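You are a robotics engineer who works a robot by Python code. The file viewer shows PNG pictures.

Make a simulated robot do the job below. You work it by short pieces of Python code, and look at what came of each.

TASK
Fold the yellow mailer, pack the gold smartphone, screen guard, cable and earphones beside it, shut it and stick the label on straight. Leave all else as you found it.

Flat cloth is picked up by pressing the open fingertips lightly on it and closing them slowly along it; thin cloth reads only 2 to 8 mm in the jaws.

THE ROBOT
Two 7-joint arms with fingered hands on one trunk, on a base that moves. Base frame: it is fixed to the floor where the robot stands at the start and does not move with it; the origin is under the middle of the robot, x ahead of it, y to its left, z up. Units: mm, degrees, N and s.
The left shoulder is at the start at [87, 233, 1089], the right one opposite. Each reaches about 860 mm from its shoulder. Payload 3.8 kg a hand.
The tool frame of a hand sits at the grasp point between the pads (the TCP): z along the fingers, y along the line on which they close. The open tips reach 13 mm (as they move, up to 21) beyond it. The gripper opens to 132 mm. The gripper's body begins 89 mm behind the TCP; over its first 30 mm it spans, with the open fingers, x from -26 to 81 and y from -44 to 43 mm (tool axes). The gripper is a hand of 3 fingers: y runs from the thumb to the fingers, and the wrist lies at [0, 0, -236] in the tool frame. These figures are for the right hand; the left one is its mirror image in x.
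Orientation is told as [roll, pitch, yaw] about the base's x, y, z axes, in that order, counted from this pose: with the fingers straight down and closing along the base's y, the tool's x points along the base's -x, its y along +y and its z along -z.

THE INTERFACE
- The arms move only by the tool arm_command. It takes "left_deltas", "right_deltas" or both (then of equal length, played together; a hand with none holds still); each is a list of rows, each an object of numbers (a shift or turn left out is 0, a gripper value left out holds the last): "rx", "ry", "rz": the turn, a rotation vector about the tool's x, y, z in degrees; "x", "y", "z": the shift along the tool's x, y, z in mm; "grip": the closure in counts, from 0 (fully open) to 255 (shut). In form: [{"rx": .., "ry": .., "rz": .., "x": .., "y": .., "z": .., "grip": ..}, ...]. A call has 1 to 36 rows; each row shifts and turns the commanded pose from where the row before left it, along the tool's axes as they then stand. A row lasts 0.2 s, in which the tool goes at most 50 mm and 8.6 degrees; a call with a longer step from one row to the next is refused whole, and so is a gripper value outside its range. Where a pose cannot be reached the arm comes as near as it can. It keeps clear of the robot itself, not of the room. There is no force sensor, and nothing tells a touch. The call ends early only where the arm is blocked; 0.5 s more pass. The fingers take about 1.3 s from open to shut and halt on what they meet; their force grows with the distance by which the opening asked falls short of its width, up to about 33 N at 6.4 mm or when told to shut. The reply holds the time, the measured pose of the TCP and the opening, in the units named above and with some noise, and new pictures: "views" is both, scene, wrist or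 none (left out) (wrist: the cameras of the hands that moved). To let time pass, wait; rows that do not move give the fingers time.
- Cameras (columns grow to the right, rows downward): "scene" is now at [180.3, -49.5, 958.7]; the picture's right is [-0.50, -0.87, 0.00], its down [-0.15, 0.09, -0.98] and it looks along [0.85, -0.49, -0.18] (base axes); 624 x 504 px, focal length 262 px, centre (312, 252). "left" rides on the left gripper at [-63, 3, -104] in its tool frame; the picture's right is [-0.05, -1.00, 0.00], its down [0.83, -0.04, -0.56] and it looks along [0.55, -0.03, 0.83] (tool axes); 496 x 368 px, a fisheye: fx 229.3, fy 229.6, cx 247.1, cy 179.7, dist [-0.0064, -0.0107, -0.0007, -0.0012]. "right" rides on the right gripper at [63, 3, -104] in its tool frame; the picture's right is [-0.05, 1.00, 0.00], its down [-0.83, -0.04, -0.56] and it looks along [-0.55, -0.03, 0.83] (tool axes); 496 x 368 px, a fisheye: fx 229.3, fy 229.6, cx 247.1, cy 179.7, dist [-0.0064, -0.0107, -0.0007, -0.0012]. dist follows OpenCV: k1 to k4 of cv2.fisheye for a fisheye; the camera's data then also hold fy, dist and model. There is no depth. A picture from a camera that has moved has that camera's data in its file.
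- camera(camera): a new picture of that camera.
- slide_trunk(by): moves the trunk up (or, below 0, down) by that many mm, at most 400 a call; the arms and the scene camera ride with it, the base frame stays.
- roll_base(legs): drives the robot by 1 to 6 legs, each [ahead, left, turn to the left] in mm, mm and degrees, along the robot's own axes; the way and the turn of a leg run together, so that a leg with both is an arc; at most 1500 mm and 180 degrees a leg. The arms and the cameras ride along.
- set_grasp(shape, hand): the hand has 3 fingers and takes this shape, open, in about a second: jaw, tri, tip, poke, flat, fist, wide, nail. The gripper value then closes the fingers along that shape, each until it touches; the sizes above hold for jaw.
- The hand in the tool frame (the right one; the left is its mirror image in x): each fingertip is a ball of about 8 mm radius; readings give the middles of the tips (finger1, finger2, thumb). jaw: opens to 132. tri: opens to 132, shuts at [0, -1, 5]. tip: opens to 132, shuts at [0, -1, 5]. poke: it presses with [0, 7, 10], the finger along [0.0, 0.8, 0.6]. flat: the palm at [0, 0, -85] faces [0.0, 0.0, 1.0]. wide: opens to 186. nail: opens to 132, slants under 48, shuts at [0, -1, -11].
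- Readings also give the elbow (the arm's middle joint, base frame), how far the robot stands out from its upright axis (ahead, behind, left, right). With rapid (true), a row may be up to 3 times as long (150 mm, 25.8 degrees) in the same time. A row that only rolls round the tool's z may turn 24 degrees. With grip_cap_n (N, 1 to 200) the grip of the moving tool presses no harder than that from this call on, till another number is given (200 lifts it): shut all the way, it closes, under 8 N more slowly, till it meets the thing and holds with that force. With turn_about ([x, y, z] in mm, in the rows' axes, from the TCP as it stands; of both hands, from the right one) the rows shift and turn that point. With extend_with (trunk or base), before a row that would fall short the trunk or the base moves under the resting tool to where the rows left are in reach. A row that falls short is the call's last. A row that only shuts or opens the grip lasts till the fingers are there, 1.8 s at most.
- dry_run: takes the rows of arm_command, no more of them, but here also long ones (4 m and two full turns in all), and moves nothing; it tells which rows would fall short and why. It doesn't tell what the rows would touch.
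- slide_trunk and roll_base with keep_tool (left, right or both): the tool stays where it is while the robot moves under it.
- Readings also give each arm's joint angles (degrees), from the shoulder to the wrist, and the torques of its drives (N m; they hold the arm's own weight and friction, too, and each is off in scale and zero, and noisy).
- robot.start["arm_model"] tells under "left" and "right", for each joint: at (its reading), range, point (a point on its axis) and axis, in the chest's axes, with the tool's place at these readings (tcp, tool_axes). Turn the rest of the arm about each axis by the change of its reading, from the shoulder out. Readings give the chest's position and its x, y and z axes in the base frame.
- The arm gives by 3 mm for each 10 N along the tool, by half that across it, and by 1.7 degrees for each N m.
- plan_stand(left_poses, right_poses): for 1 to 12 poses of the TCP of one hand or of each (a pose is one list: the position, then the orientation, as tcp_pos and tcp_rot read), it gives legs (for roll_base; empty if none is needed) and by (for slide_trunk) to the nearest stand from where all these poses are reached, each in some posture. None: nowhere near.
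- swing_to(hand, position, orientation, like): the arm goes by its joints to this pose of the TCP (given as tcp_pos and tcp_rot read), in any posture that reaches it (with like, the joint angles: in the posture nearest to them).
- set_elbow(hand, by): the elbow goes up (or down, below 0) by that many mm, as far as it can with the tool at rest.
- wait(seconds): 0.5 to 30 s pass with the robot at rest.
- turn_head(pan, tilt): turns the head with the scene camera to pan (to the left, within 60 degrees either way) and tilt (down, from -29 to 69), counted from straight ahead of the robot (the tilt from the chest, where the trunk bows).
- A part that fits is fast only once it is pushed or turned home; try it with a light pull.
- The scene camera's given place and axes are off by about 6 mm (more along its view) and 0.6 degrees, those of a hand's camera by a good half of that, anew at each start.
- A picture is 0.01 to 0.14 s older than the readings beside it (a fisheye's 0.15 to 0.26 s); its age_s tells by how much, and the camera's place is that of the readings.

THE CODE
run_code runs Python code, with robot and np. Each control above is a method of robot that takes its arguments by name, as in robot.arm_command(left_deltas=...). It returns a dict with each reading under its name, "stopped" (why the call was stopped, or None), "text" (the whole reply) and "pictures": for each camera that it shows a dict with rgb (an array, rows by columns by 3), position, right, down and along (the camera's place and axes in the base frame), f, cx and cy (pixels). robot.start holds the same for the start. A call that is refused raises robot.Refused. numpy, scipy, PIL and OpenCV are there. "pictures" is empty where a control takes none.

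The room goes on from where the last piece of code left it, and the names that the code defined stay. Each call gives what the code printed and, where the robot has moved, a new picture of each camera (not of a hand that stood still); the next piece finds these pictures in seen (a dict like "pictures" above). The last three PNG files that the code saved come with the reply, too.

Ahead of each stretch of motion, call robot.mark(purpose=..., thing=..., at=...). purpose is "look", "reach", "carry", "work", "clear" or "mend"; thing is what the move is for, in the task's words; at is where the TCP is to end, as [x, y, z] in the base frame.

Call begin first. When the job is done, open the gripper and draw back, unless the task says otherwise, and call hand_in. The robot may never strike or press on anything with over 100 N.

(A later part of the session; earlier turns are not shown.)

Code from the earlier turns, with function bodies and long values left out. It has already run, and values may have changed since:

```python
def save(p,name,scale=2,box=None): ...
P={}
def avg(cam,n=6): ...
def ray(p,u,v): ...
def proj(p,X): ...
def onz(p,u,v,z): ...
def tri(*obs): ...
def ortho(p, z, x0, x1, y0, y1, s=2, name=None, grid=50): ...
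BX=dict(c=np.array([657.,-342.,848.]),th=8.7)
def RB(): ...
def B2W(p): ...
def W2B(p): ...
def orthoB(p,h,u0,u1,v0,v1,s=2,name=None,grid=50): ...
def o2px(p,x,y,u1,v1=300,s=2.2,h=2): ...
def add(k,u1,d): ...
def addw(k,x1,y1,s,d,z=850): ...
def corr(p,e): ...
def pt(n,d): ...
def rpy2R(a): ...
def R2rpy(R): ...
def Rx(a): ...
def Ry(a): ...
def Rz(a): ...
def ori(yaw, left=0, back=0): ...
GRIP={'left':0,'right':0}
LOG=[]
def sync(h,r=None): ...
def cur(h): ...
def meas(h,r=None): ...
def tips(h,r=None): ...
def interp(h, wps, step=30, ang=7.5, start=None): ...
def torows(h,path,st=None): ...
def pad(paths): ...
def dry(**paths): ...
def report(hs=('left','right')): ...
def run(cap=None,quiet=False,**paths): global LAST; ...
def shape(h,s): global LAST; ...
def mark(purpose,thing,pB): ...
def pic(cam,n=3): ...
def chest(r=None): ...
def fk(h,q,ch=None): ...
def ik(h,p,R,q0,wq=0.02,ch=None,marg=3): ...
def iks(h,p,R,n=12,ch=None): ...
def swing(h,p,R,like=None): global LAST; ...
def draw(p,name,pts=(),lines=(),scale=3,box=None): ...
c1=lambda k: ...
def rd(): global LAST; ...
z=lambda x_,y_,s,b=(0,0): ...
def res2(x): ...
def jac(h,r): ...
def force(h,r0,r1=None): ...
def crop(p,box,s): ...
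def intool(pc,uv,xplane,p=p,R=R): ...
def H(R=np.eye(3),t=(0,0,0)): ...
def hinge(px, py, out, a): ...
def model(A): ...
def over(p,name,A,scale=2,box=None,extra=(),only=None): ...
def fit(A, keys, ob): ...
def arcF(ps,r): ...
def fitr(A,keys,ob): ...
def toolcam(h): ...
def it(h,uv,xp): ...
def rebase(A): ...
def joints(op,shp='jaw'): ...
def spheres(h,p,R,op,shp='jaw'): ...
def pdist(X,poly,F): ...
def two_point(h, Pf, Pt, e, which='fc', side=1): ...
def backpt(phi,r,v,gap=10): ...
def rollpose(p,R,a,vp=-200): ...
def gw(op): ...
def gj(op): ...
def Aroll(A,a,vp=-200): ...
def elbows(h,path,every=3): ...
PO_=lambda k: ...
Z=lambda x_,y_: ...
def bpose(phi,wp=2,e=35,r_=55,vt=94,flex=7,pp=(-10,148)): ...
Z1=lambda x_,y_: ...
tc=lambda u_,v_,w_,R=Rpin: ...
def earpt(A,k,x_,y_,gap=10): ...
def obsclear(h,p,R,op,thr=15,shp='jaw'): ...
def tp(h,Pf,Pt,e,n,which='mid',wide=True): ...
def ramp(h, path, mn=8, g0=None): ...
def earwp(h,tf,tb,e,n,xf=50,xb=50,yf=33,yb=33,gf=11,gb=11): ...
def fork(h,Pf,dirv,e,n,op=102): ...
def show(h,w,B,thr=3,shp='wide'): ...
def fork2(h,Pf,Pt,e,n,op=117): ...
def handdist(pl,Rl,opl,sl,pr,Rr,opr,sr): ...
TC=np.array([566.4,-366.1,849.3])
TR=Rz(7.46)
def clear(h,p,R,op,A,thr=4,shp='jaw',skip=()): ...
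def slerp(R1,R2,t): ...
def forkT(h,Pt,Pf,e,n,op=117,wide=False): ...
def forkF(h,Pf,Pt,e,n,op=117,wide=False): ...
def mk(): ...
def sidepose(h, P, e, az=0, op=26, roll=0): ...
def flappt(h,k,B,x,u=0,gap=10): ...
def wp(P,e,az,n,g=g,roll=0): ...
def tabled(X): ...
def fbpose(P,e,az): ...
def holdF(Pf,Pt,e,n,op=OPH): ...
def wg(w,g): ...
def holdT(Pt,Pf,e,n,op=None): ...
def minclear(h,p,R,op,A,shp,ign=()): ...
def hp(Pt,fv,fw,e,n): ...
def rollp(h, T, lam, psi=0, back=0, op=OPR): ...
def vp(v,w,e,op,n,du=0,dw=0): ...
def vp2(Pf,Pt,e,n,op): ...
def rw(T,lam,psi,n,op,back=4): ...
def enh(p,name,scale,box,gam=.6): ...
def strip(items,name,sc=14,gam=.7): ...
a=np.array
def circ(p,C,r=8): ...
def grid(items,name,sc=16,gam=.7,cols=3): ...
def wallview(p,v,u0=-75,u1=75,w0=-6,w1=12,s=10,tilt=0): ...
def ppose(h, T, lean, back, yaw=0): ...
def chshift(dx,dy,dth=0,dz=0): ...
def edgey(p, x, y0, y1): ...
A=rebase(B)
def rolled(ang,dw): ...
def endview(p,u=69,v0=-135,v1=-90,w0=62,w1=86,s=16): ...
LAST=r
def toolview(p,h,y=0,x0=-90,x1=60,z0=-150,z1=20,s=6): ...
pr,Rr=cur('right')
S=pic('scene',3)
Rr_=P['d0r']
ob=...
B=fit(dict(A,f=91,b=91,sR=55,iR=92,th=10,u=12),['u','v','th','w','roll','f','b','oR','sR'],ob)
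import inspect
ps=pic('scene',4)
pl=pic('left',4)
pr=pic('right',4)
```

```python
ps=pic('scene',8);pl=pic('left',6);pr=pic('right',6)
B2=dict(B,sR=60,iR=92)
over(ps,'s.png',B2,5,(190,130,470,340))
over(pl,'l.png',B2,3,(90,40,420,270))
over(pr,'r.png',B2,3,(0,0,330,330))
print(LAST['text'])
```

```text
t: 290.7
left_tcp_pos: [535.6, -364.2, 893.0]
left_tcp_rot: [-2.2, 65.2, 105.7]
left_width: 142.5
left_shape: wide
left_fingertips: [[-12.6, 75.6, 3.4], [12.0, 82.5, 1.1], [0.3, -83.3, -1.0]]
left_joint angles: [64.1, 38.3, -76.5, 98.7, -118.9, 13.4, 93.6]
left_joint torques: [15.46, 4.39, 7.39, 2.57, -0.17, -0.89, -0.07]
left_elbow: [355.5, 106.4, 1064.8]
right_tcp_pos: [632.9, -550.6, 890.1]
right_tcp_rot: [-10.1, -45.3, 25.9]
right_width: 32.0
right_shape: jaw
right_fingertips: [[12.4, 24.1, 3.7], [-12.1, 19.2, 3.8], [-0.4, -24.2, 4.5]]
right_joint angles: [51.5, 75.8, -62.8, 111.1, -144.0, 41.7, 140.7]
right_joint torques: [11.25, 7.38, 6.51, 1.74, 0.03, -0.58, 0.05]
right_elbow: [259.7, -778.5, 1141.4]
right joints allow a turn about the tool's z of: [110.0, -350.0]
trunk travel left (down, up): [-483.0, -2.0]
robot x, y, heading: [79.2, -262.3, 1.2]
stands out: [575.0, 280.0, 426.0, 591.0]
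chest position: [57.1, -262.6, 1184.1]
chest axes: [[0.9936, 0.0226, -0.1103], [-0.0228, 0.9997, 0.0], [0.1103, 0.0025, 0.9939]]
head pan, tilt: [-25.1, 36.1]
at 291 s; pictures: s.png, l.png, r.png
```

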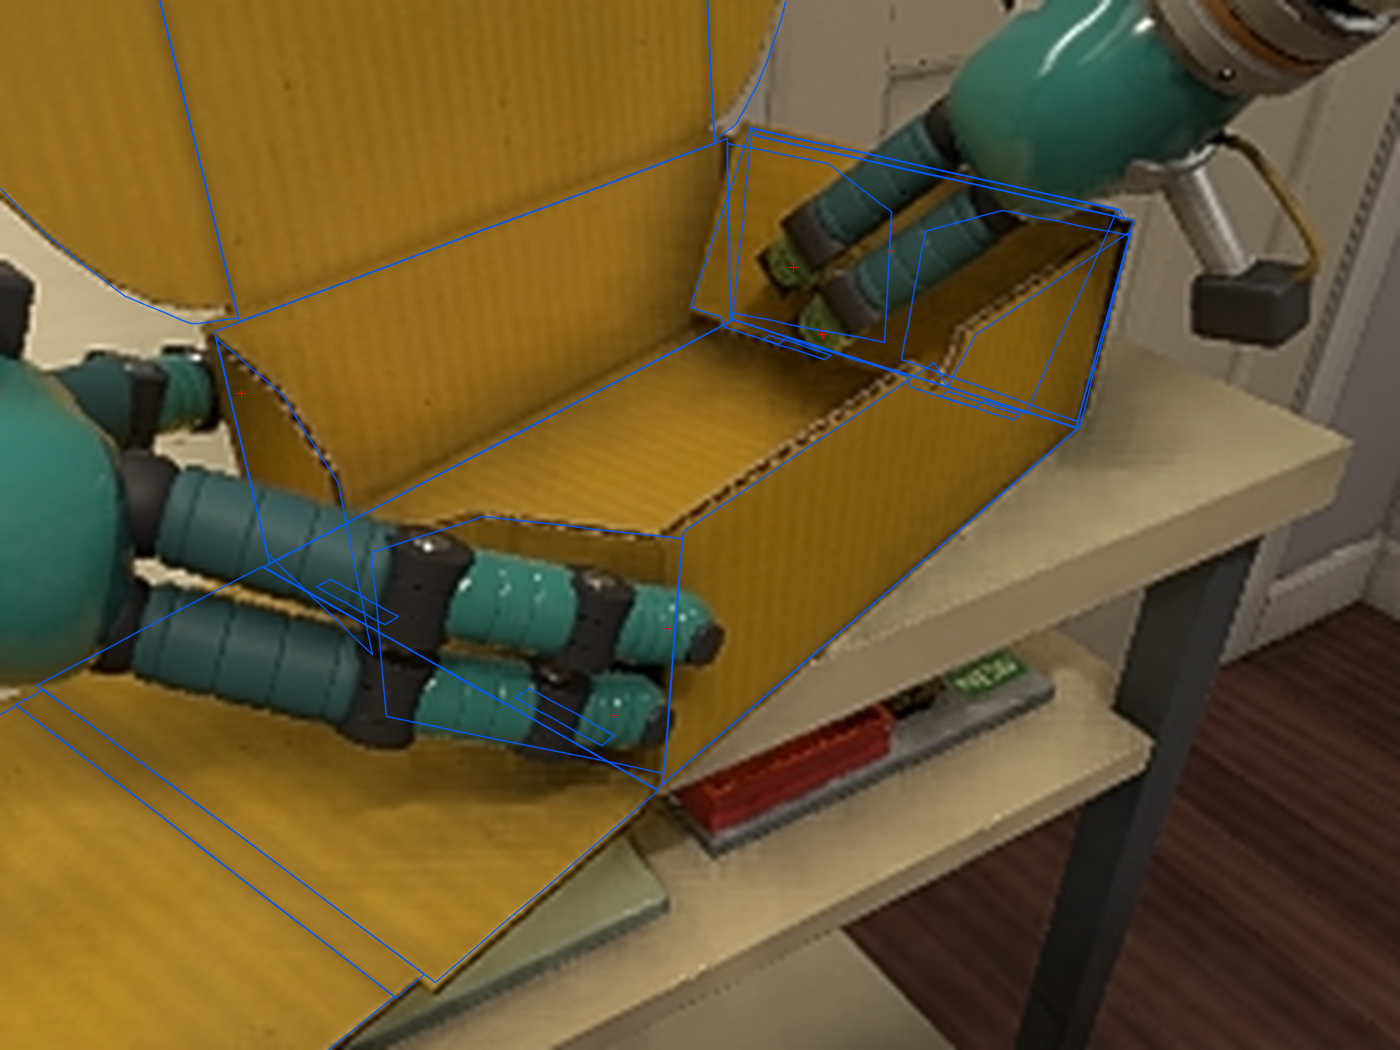

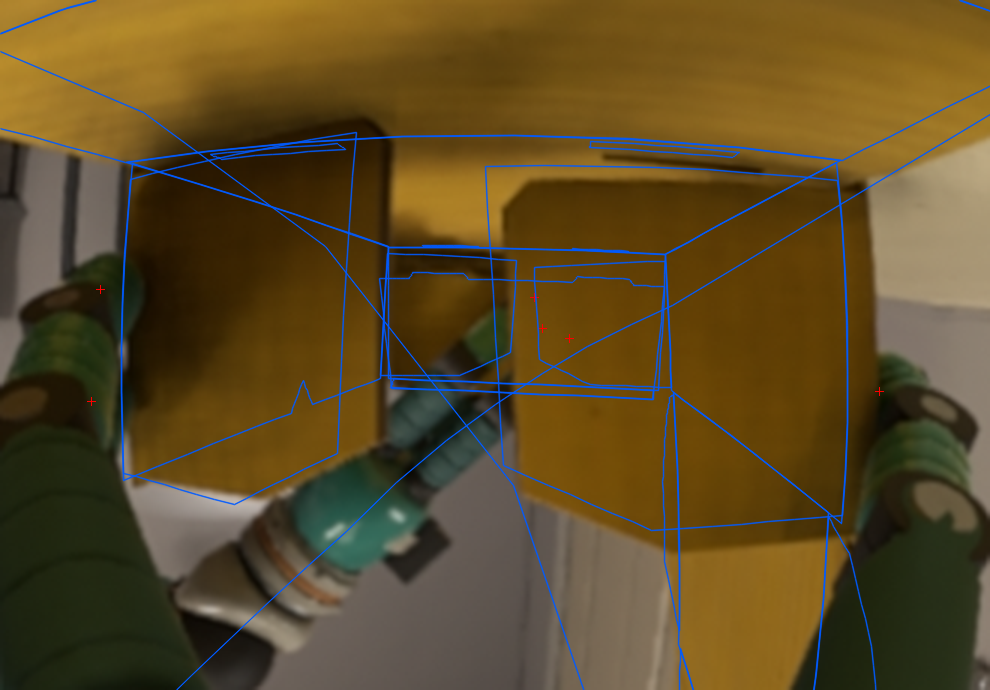

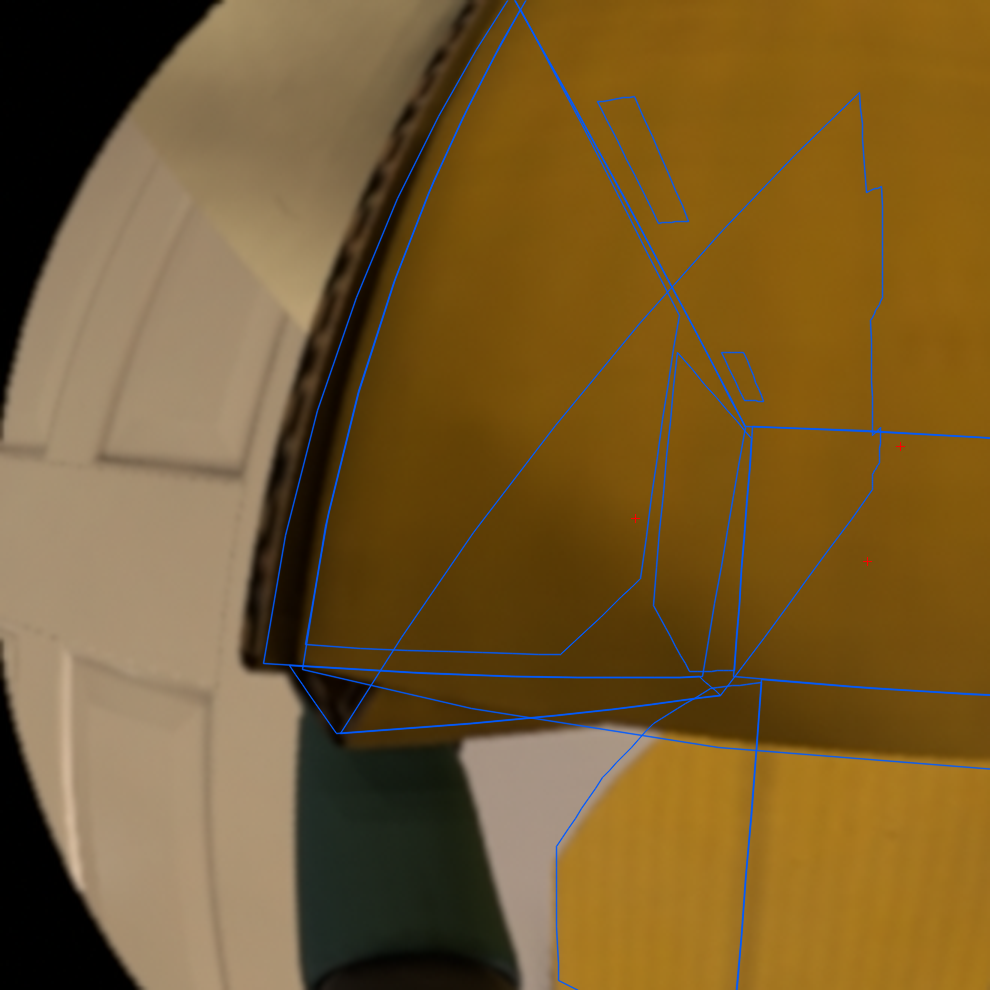

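```python
B=dict(B2);B=rebase(B);print(BX)
report()
for h in('left','right'):
    p,R=meas(h);print(h,'x',R[:,0].round(2),'y',R[:,1].round(2),'z',R[:,2].round(2))
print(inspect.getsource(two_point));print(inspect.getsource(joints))
for r in LOG[-75:]:
    print(round(r['t'],1),r['right_width'],r['left_width'],np.round(r['right_tcp_pos'])[2],np.round(r['right_fingertips'],1).tolist())
```

```text
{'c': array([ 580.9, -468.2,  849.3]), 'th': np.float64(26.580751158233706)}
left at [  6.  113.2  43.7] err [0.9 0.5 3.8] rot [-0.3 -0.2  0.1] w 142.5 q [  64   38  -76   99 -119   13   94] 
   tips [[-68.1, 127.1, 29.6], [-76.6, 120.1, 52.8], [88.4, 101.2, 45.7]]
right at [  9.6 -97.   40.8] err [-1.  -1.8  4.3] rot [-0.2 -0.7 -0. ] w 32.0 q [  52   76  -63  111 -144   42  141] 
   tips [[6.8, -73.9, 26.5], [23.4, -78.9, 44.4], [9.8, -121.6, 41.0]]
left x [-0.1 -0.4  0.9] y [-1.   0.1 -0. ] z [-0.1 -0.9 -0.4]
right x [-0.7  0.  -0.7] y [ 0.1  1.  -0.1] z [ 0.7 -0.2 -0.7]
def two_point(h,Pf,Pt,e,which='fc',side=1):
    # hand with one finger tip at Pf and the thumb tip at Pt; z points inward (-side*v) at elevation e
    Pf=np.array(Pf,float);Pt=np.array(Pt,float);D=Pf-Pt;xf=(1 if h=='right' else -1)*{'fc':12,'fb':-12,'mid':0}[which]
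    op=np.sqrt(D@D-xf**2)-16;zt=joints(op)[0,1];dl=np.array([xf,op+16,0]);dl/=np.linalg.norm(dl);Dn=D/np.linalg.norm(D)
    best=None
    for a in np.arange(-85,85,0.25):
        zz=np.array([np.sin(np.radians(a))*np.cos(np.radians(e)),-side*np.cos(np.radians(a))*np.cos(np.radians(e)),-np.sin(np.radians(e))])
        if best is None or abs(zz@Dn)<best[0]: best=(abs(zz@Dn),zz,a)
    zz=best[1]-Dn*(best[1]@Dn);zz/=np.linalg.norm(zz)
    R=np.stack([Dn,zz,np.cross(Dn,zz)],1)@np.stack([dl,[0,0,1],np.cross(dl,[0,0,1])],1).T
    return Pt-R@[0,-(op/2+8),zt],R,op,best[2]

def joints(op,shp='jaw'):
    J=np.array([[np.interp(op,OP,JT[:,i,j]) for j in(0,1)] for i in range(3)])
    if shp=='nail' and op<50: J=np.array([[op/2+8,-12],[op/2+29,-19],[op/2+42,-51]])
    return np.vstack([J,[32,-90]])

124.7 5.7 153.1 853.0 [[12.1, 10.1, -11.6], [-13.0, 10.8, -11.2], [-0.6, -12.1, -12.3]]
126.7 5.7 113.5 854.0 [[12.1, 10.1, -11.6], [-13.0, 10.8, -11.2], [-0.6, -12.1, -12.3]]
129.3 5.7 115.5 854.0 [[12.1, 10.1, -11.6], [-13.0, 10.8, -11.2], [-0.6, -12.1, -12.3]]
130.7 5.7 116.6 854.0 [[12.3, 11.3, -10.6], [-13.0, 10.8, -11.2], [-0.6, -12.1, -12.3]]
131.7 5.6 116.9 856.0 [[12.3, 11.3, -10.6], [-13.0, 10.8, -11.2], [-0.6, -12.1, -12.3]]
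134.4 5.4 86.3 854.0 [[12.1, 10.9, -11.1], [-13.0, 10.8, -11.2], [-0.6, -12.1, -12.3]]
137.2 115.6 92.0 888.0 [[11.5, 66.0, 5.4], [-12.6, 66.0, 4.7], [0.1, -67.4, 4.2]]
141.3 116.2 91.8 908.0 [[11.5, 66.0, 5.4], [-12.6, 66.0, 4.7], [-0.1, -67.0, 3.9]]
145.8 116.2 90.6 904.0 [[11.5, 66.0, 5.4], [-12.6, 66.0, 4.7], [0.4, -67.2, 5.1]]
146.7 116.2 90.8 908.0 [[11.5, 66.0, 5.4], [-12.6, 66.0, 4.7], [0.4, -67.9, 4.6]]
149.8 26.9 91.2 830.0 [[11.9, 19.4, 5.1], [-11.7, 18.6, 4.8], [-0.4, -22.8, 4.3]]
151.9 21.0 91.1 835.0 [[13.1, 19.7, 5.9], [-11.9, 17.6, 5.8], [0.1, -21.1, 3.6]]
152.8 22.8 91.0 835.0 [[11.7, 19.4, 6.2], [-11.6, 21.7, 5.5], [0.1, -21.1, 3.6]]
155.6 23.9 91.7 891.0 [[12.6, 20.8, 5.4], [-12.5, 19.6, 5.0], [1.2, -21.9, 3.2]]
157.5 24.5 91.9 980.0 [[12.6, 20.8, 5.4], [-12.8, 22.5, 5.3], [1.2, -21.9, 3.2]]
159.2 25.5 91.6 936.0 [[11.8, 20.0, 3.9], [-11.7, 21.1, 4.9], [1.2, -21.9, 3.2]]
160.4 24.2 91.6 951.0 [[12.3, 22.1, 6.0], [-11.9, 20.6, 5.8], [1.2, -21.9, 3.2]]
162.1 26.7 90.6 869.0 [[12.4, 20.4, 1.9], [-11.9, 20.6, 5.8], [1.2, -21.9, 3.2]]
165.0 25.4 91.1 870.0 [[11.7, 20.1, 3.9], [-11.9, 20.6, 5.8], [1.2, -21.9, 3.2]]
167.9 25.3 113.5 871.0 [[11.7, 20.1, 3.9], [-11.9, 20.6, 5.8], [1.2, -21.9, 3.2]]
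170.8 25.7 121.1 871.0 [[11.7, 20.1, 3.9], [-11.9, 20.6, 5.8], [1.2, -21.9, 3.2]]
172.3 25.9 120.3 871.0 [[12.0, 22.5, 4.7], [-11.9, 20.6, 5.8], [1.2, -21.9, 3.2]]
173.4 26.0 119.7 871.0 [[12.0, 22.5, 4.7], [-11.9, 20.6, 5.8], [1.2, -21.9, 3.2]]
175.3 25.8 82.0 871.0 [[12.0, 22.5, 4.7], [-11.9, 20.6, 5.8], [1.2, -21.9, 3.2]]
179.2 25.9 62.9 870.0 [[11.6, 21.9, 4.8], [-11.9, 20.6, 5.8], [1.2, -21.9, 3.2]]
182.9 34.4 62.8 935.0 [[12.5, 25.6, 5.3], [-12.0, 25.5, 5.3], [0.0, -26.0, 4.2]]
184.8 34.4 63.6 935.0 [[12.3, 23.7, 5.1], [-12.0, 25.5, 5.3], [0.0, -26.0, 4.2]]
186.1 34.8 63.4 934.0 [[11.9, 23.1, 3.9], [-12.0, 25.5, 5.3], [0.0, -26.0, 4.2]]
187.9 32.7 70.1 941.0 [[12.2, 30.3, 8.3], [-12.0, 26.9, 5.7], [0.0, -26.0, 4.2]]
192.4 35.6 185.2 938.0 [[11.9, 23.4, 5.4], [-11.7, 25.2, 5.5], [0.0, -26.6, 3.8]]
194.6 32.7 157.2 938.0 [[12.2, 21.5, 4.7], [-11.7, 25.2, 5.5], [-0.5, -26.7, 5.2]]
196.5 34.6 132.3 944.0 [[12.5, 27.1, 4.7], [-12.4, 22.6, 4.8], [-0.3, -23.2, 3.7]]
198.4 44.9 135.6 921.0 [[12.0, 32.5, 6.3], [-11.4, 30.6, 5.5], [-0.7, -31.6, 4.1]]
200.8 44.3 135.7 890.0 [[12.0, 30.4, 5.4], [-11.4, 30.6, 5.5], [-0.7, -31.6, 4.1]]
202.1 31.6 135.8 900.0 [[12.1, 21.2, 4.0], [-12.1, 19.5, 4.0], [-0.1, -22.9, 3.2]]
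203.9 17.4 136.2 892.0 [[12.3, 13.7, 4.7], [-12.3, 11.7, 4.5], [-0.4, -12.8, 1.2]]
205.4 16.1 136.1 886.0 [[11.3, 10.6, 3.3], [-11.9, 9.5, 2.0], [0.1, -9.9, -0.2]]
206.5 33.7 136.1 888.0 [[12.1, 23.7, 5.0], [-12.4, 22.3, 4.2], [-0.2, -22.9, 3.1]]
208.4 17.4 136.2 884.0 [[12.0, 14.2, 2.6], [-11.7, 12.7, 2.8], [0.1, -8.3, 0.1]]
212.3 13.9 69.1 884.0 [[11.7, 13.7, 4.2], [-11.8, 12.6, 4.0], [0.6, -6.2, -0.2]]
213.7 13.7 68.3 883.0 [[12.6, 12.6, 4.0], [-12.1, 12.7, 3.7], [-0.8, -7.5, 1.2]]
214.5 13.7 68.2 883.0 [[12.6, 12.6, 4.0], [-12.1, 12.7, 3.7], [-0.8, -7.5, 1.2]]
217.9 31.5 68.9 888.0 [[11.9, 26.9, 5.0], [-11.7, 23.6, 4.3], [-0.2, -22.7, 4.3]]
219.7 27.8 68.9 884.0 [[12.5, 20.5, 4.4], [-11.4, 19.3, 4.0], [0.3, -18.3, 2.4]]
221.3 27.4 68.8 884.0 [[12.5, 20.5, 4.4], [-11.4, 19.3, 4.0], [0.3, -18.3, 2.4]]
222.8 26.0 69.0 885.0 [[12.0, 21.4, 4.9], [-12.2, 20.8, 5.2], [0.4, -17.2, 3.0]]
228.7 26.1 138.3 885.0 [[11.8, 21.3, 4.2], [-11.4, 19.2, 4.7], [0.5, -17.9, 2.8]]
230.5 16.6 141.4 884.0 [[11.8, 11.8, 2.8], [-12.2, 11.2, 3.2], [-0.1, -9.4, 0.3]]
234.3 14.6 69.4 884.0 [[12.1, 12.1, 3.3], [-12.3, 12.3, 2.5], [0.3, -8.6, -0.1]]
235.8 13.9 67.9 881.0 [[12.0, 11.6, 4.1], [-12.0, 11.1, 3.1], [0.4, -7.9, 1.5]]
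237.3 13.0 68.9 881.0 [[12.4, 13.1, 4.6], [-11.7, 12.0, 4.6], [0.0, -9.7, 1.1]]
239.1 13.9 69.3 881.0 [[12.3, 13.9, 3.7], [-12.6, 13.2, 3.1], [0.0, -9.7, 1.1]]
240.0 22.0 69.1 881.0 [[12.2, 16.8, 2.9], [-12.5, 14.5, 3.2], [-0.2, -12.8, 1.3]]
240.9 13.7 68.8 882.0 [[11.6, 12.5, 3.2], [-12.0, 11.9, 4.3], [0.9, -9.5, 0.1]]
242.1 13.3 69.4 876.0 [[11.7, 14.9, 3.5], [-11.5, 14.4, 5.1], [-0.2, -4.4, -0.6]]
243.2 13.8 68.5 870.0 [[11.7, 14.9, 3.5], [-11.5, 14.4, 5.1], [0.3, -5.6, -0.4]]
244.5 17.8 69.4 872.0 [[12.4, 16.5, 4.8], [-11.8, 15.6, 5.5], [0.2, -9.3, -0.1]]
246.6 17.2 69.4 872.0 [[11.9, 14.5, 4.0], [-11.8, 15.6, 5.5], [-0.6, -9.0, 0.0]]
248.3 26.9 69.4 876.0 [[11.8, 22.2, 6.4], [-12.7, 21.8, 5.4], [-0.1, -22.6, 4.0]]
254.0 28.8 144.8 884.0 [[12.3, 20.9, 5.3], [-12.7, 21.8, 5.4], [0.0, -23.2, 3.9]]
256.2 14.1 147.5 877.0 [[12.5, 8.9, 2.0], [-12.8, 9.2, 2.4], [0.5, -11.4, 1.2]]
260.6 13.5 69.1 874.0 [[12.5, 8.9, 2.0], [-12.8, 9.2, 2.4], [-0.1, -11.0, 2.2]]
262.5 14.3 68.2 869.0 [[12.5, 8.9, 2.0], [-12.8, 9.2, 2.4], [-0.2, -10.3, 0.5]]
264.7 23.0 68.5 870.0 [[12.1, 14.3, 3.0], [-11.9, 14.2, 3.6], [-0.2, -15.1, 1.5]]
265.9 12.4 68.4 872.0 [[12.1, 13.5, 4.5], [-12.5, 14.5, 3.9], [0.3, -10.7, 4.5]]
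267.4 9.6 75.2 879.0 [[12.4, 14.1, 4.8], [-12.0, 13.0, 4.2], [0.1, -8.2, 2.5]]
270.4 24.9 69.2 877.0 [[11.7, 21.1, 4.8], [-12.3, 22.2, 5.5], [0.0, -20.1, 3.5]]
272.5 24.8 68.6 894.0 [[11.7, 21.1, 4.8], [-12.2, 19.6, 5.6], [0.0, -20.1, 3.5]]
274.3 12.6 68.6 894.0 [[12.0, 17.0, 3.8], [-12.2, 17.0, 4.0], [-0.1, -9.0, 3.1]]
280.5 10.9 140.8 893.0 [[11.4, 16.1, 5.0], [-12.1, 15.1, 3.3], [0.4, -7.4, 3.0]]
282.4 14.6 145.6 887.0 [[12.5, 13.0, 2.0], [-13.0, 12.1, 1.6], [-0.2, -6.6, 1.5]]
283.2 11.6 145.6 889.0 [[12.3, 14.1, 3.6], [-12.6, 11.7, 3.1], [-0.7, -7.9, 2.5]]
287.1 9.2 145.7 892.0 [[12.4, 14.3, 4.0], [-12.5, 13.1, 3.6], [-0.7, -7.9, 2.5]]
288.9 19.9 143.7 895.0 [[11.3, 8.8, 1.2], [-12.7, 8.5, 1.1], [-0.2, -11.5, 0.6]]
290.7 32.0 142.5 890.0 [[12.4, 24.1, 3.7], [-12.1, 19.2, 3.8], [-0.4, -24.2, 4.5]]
at 291 s; pictures: none, as the robot has not moved
```

```python
wL=vp2((-103,113,46),(99,109,48),25,3,186)
print(wL[0],wL[1].round(2),wL[2])
p0,R0_=cur('left')
pathL=ramp('left',interp('left',[(p0+[-2,1,2],slerp(R0_,wL[1],0.3) ,gw(180),3),(wL[0],wL[1],gw(180),3),(wL[0],wL[1],gw(145),3)]))
dry(left=pathL)
print(clear('left',wL[0],wL[1],146,dict(B,f=91,b=91),shp='wide'))
for T,bk in (((35,-110,46),51),((35,-110,36),51)):
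    p,R=ppose('right',T,-8,bk);print(p,clear('right',p,R,34,dict(B,f=91,b=91,oR=90),thr=8))
dry(right=interp('right',[(*ppose('right',(35,-106,46),-8,51),gj(34),3),(*ppose('right',(35,-106,20),-8,51),gj(34),3)]))
```

```text
[-2.2 99.2 41.5] [[-0.  -1.  -0. ]
 [-0.4  0.  -0.9]
 [ 0.9 -0.  -0.4]] 0.0
every row is in reach
left fingertips at the last pose, as now bent (base frame): [[465.0, -412.0, 880.0], [463.0, -421.0, 903.0], [610.0, -343.0, 895.0]]
{'fctip:f': 2, 'fcL0:f': -1, 'fcL1:f': 3, 'fbtip:f': 3, 'fbL0:f': -2, 'fbL1:f': -4, 'thtip:b': -2, 'thL0:b': -6, 'thL1:b': -6, 'fcL0:efL': -1, 'fcL1:efL': 2, 'fbL0:efL': 0, 'fbL1:efL': -4, 'thL0:ebL': -4, 'thL1:ebL': -6}
[  32.3 -109.7   48.2] {'cam:f': 7, 'fctip:iR': -8, 'fcL0:iR': -5, 'fcL1:iR': 6, 'fbtip:iR': 1, 'fbL0:iR': 6}
[  32.3 -109.7   38.2] {'cam:f': 4, 'palm:sR': 6, 'cam:sR': 7, 'fctip:iR': -3, 'fcL0:iR': -9, 'fcL1:iR': 1, 'fbtip:iR': -4, 'fbL0:iR': 2, 'palm:iR': 6, 'cam:iR': 7}
every row is in reach
right fingertips at the last pose, as now bent (base frame): [[642.0, -531.0, 861.0], [657.0, -527.0, 880.0], [670.0, -569.0, 876.0]]
at 291 s; pictures: scene
```

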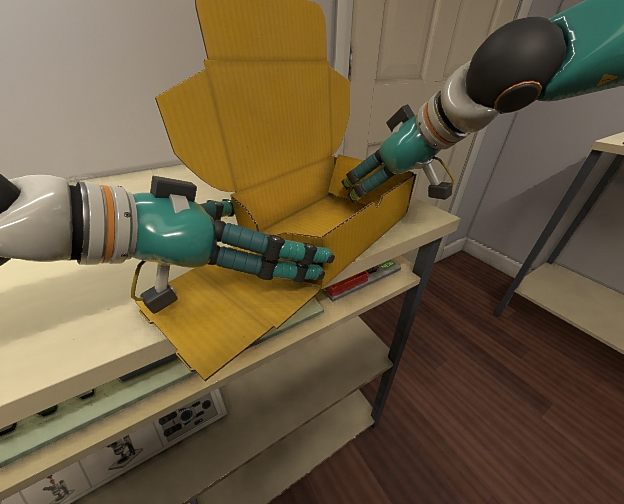

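```python
pV=a([-1,100,46.5]);RV=wL[1]
pathL=interp('left',[((p0[0]-2,p0[1]+2,47),R0_,gw(182),3),(pV,RV,gw(182),3),(pV+[0,0,-3],RV,gw(145),3)])
pathL=ramp('left',pathL)
mark('mend','yellow mailer: hold the walls upright',pV)
run(left=pathL+[pathL[-1]])
ps=pic('scene',8);pl=pic('left',6);pr=pic('right',6)
B=dict(B,f=91,b=91)
over(ps,'s.png',B,5,(190,130,470,340))
over(pl,'l.png',B,3,(90,40,420,270))
over(pr,'r.png',B,3,(0,0,330,330))
```

```text
left at [ 1.1 99.7 48.6] err [ 2.1 -0.3  5.1] rot [-0.1 -0.5  0.2] w 166.6 q [  52   31  -61  102 -140   29  105] 
   tips [[-88.8, 111.8, 37.8], [-91.4, 102.5, 60.7], [91.7, 103.3, 53.1]]
at 295 s; pictures: scene, left, s.png, l.png, r.png
```

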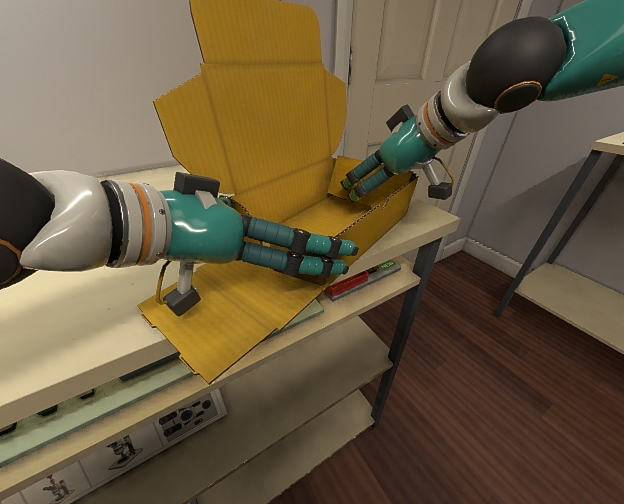

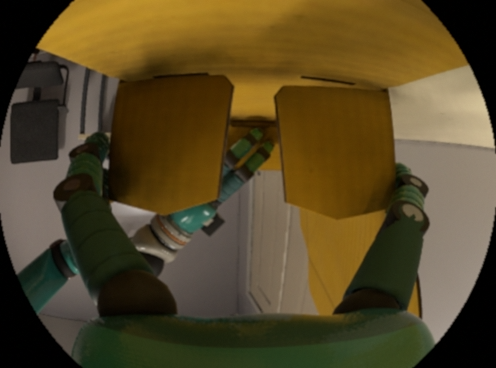

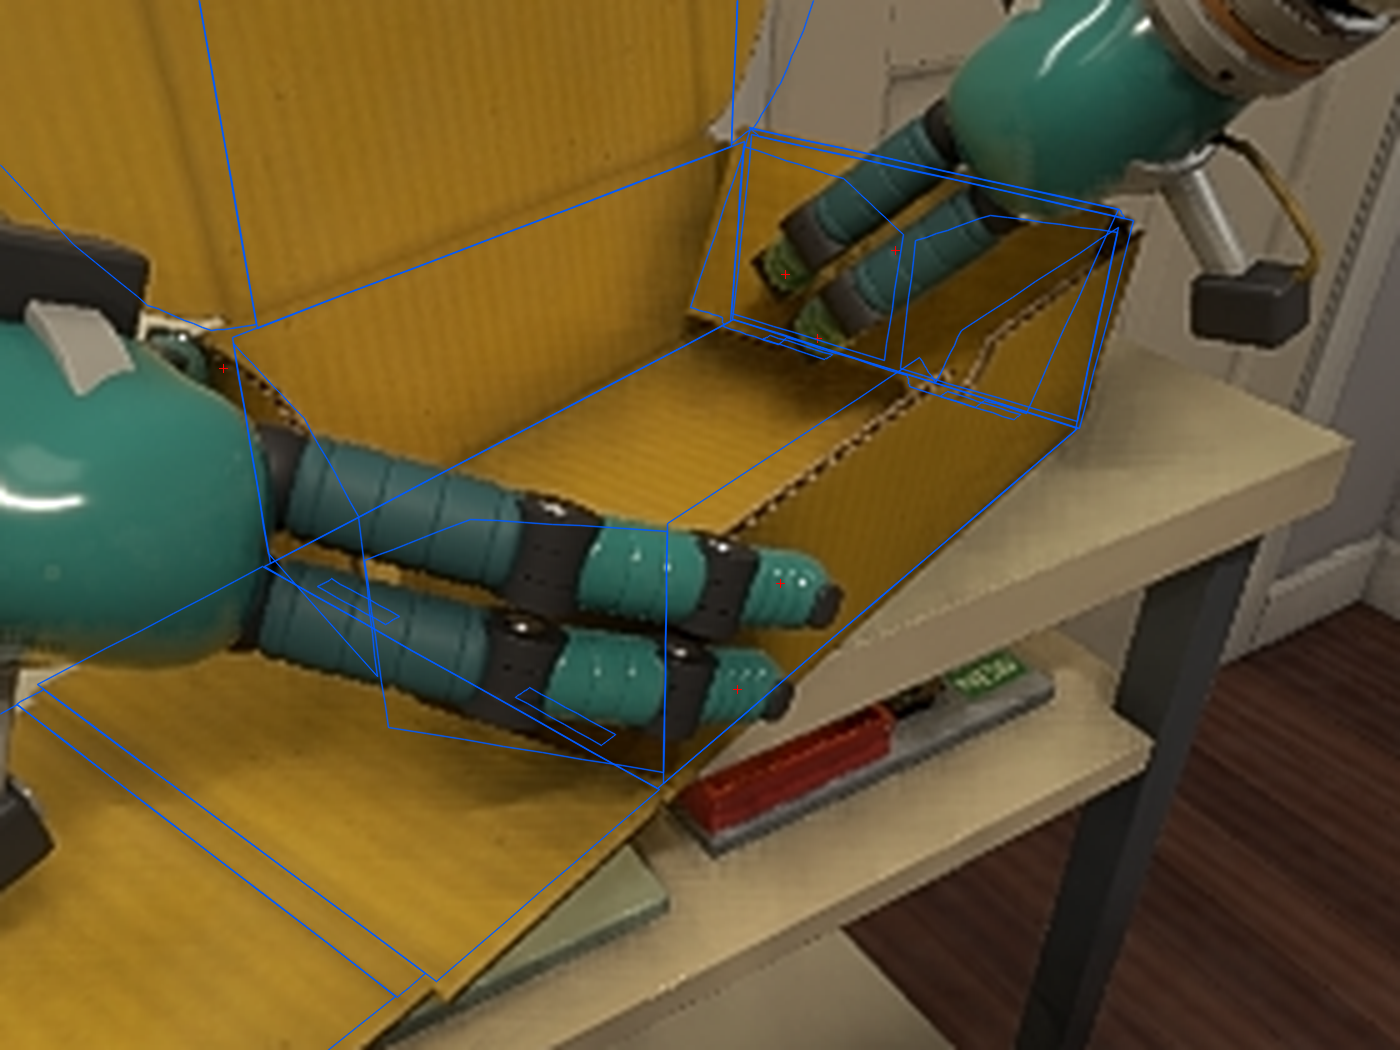

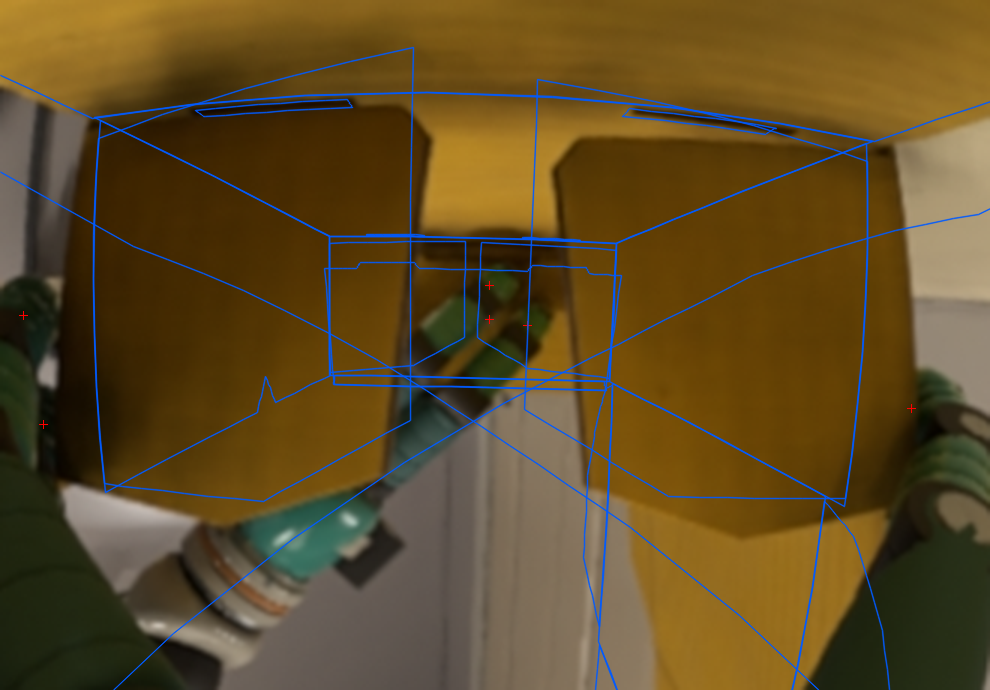

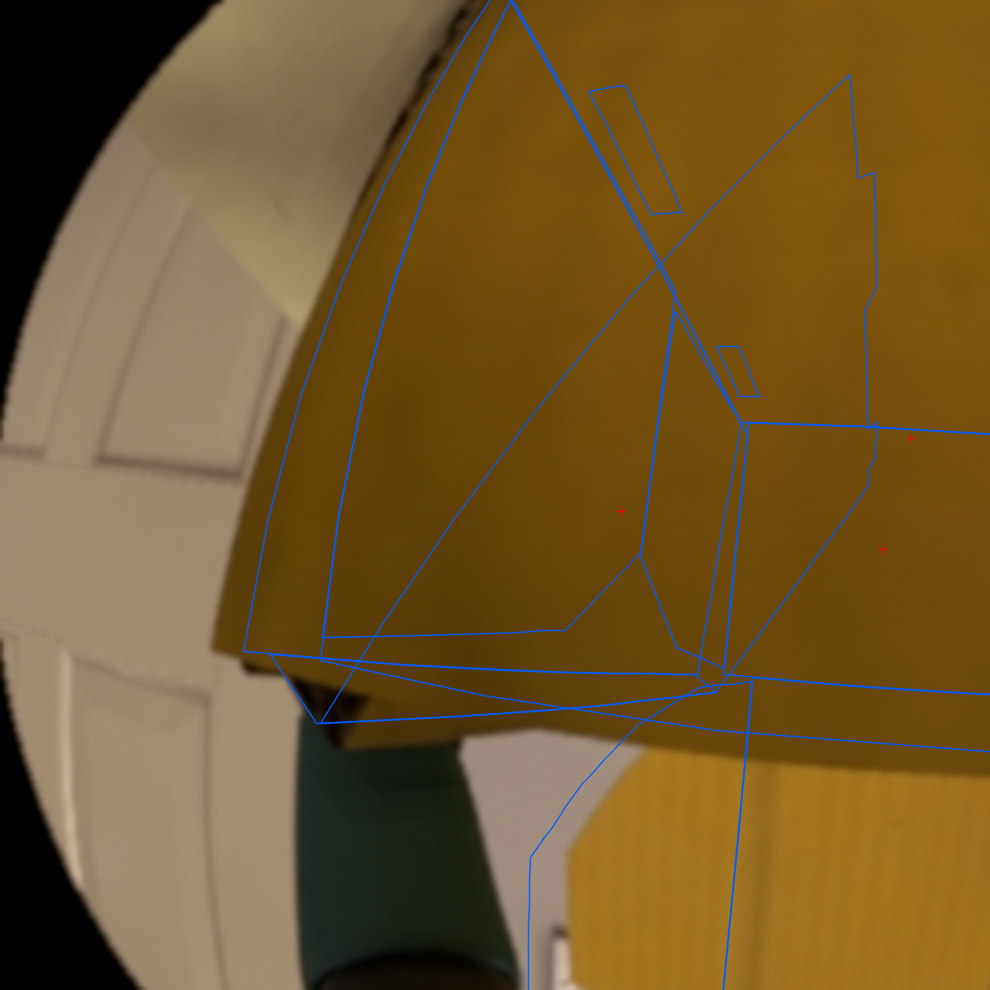

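```python
import linecache
print(LAST['text'])
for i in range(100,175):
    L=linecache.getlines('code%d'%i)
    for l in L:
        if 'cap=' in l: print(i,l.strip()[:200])
print(GRIP)
for r in LOG[-30:]: print(round(r['t'],1),r['left_width'],np.round(r['left_fingertips'],1).tolist())
```

```text
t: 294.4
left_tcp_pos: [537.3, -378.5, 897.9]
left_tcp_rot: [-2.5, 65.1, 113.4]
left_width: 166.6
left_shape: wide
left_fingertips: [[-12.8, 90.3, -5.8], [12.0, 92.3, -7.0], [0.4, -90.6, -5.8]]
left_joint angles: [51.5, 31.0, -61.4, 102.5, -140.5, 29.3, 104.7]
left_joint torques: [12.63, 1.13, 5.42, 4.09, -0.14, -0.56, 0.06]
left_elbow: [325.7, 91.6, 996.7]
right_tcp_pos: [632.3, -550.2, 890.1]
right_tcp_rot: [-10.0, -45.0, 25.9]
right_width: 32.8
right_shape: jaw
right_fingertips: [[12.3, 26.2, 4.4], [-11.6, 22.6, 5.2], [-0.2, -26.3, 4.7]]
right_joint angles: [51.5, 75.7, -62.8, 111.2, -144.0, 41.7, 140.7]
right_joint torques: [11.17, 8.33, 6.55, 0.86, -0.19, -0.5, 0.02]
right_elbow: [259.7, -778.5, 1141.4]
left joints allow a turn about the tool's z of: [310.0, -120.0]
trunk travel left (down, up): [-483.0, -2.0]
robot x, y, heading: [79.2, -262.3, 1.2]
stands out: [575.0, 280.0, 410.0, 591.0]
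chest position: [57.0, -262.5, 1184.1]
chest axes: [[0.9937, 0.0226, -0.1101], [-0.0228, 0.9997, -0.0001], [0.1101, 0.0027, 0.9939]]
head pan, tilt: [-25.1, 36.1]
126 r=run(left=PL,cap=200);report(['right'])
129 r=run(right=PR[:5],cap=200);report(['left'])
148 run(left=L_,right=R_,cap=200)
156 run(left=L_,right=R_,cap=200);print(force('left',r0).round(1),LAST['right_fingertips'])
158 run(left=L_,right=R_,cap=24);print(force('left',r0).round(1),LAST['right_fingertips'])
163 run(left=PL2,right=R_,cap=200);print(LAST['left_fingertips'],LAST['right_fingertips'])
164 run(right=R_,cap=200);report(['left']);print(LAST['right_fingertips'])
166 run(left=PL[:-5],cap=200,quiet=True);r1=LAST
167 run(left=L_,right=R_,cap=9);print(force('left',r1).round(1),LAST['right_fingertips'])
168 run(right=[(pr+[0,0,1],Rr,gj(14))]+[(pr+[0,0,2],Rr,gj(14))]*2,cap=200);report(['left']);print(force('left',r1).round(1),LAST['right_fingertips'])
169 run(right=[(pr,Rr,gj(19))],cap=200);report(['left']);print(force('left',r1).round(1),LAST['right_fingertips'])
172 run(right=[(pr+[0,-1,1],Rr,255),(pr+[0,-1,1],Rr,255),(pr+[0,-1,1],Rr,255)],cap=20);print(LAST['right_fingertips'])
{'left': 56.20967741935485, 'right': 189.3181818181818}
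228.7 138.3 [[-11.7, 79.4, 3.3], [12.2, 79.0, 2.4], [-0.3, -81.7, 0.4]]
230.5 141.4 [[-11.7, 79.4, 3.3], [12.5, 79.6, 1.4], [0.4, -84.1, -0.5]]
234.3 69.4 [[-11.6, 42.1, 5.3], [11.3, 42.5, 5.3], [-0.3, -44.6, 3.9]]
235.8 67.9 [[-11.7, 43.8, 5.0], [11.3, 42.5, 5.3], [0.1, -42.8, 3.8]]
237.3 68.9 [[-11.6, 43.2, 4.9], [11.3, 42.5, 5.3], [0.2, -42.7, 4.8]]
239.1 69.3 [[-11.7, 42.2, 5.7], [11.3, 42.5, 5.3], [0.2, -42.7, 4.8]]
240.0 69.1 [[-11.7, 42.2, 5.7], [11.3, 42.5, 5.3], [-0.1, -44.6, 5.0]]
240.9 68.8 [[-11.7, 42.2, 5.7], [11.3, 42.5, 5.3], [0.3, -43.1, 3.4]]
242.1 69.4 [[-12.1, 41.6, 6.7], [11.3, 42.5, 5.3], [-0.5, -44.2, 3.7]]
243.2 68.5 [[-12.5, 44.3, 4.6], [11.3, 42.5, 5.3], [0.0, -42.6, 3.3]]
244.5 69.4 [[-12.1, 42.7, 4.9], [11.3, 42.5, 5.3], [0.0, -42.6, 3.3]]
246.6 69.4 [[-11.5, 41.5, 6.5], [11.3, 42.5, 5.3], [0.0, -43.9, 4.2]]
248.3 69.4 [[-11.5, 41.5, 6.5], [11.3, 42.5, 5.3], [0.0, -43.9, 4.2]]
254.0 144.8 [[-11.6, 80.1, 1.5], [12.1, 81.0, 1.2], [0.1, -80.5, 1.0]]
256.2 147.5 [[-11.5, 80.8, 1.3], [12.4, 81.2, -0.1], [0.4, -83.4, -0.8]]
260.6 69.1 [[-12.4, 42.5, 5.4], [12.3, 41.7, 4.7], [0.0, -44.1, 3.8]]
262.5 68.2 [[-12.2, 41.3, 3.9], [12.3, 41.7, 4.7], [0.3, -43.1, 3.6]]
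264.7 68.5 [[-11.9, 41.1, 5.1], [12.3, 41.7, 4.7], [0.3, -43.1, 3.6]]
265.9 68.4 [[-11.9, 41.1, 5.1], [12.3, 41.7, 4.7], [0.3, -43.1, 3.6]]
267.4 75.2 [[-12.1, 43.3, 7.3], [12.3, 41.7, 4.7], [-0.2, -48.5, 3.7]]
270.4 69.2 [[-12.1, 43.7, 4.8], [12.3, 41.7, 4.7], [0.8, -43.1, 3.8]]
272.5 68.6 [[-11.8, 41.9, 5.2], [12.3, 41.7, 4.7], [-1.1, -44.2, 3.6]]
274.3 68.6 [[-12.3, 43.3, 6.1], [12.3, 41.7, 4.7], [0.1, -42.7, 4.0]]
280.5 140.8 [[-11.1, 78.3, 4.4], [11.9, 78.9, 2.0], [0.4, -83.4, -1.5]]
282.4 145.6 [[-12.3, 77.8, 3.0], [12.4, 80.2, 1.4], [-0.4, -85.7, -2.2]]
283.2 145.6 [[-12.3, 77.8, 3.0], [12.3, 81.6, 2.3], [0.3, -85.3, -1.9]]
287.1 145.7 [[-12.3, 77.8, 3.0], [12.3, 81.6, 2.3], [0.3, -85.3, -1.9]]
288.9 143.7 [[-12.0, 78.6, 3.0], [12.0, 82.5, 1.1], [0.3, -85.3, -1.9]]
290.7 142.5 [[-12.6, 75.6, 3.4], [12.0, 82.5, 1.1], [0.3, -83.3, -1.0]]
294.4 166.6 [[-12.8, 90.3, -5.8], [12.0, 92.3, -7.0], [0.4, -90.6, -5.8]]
at 295 s; pictures: none, as the robot has not moved
```

```python
pl_,Rl_=cur('left')
run(left=[(pl_,Rl_,gw(146))]*3,cap=200)
ps=pic('scene',8);pl=pic('left',6);pr=pic('right',6)
over(ps,'s.png',B,5,(190,130,470,340))
over(pl,'l.png',B,3,(90,40,420,270))
over(pr,'r.png',B,3,(0,0,330,330))
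```

```text
left at [ 0.9 99.6 48.7] err [ 1.9 -0.4  5.2] rot [-0.1 -0.5  0.3] w 167.4 q [  51   31  -61  102 -141   29  105] 
   tips [[-87.3, 108.3, 38.2], [-90.8, 101.5, 60.6], [89.6, 103.8, 53.3]]
at 296 s; pictures: scene, s.png, l.png, r.png
```

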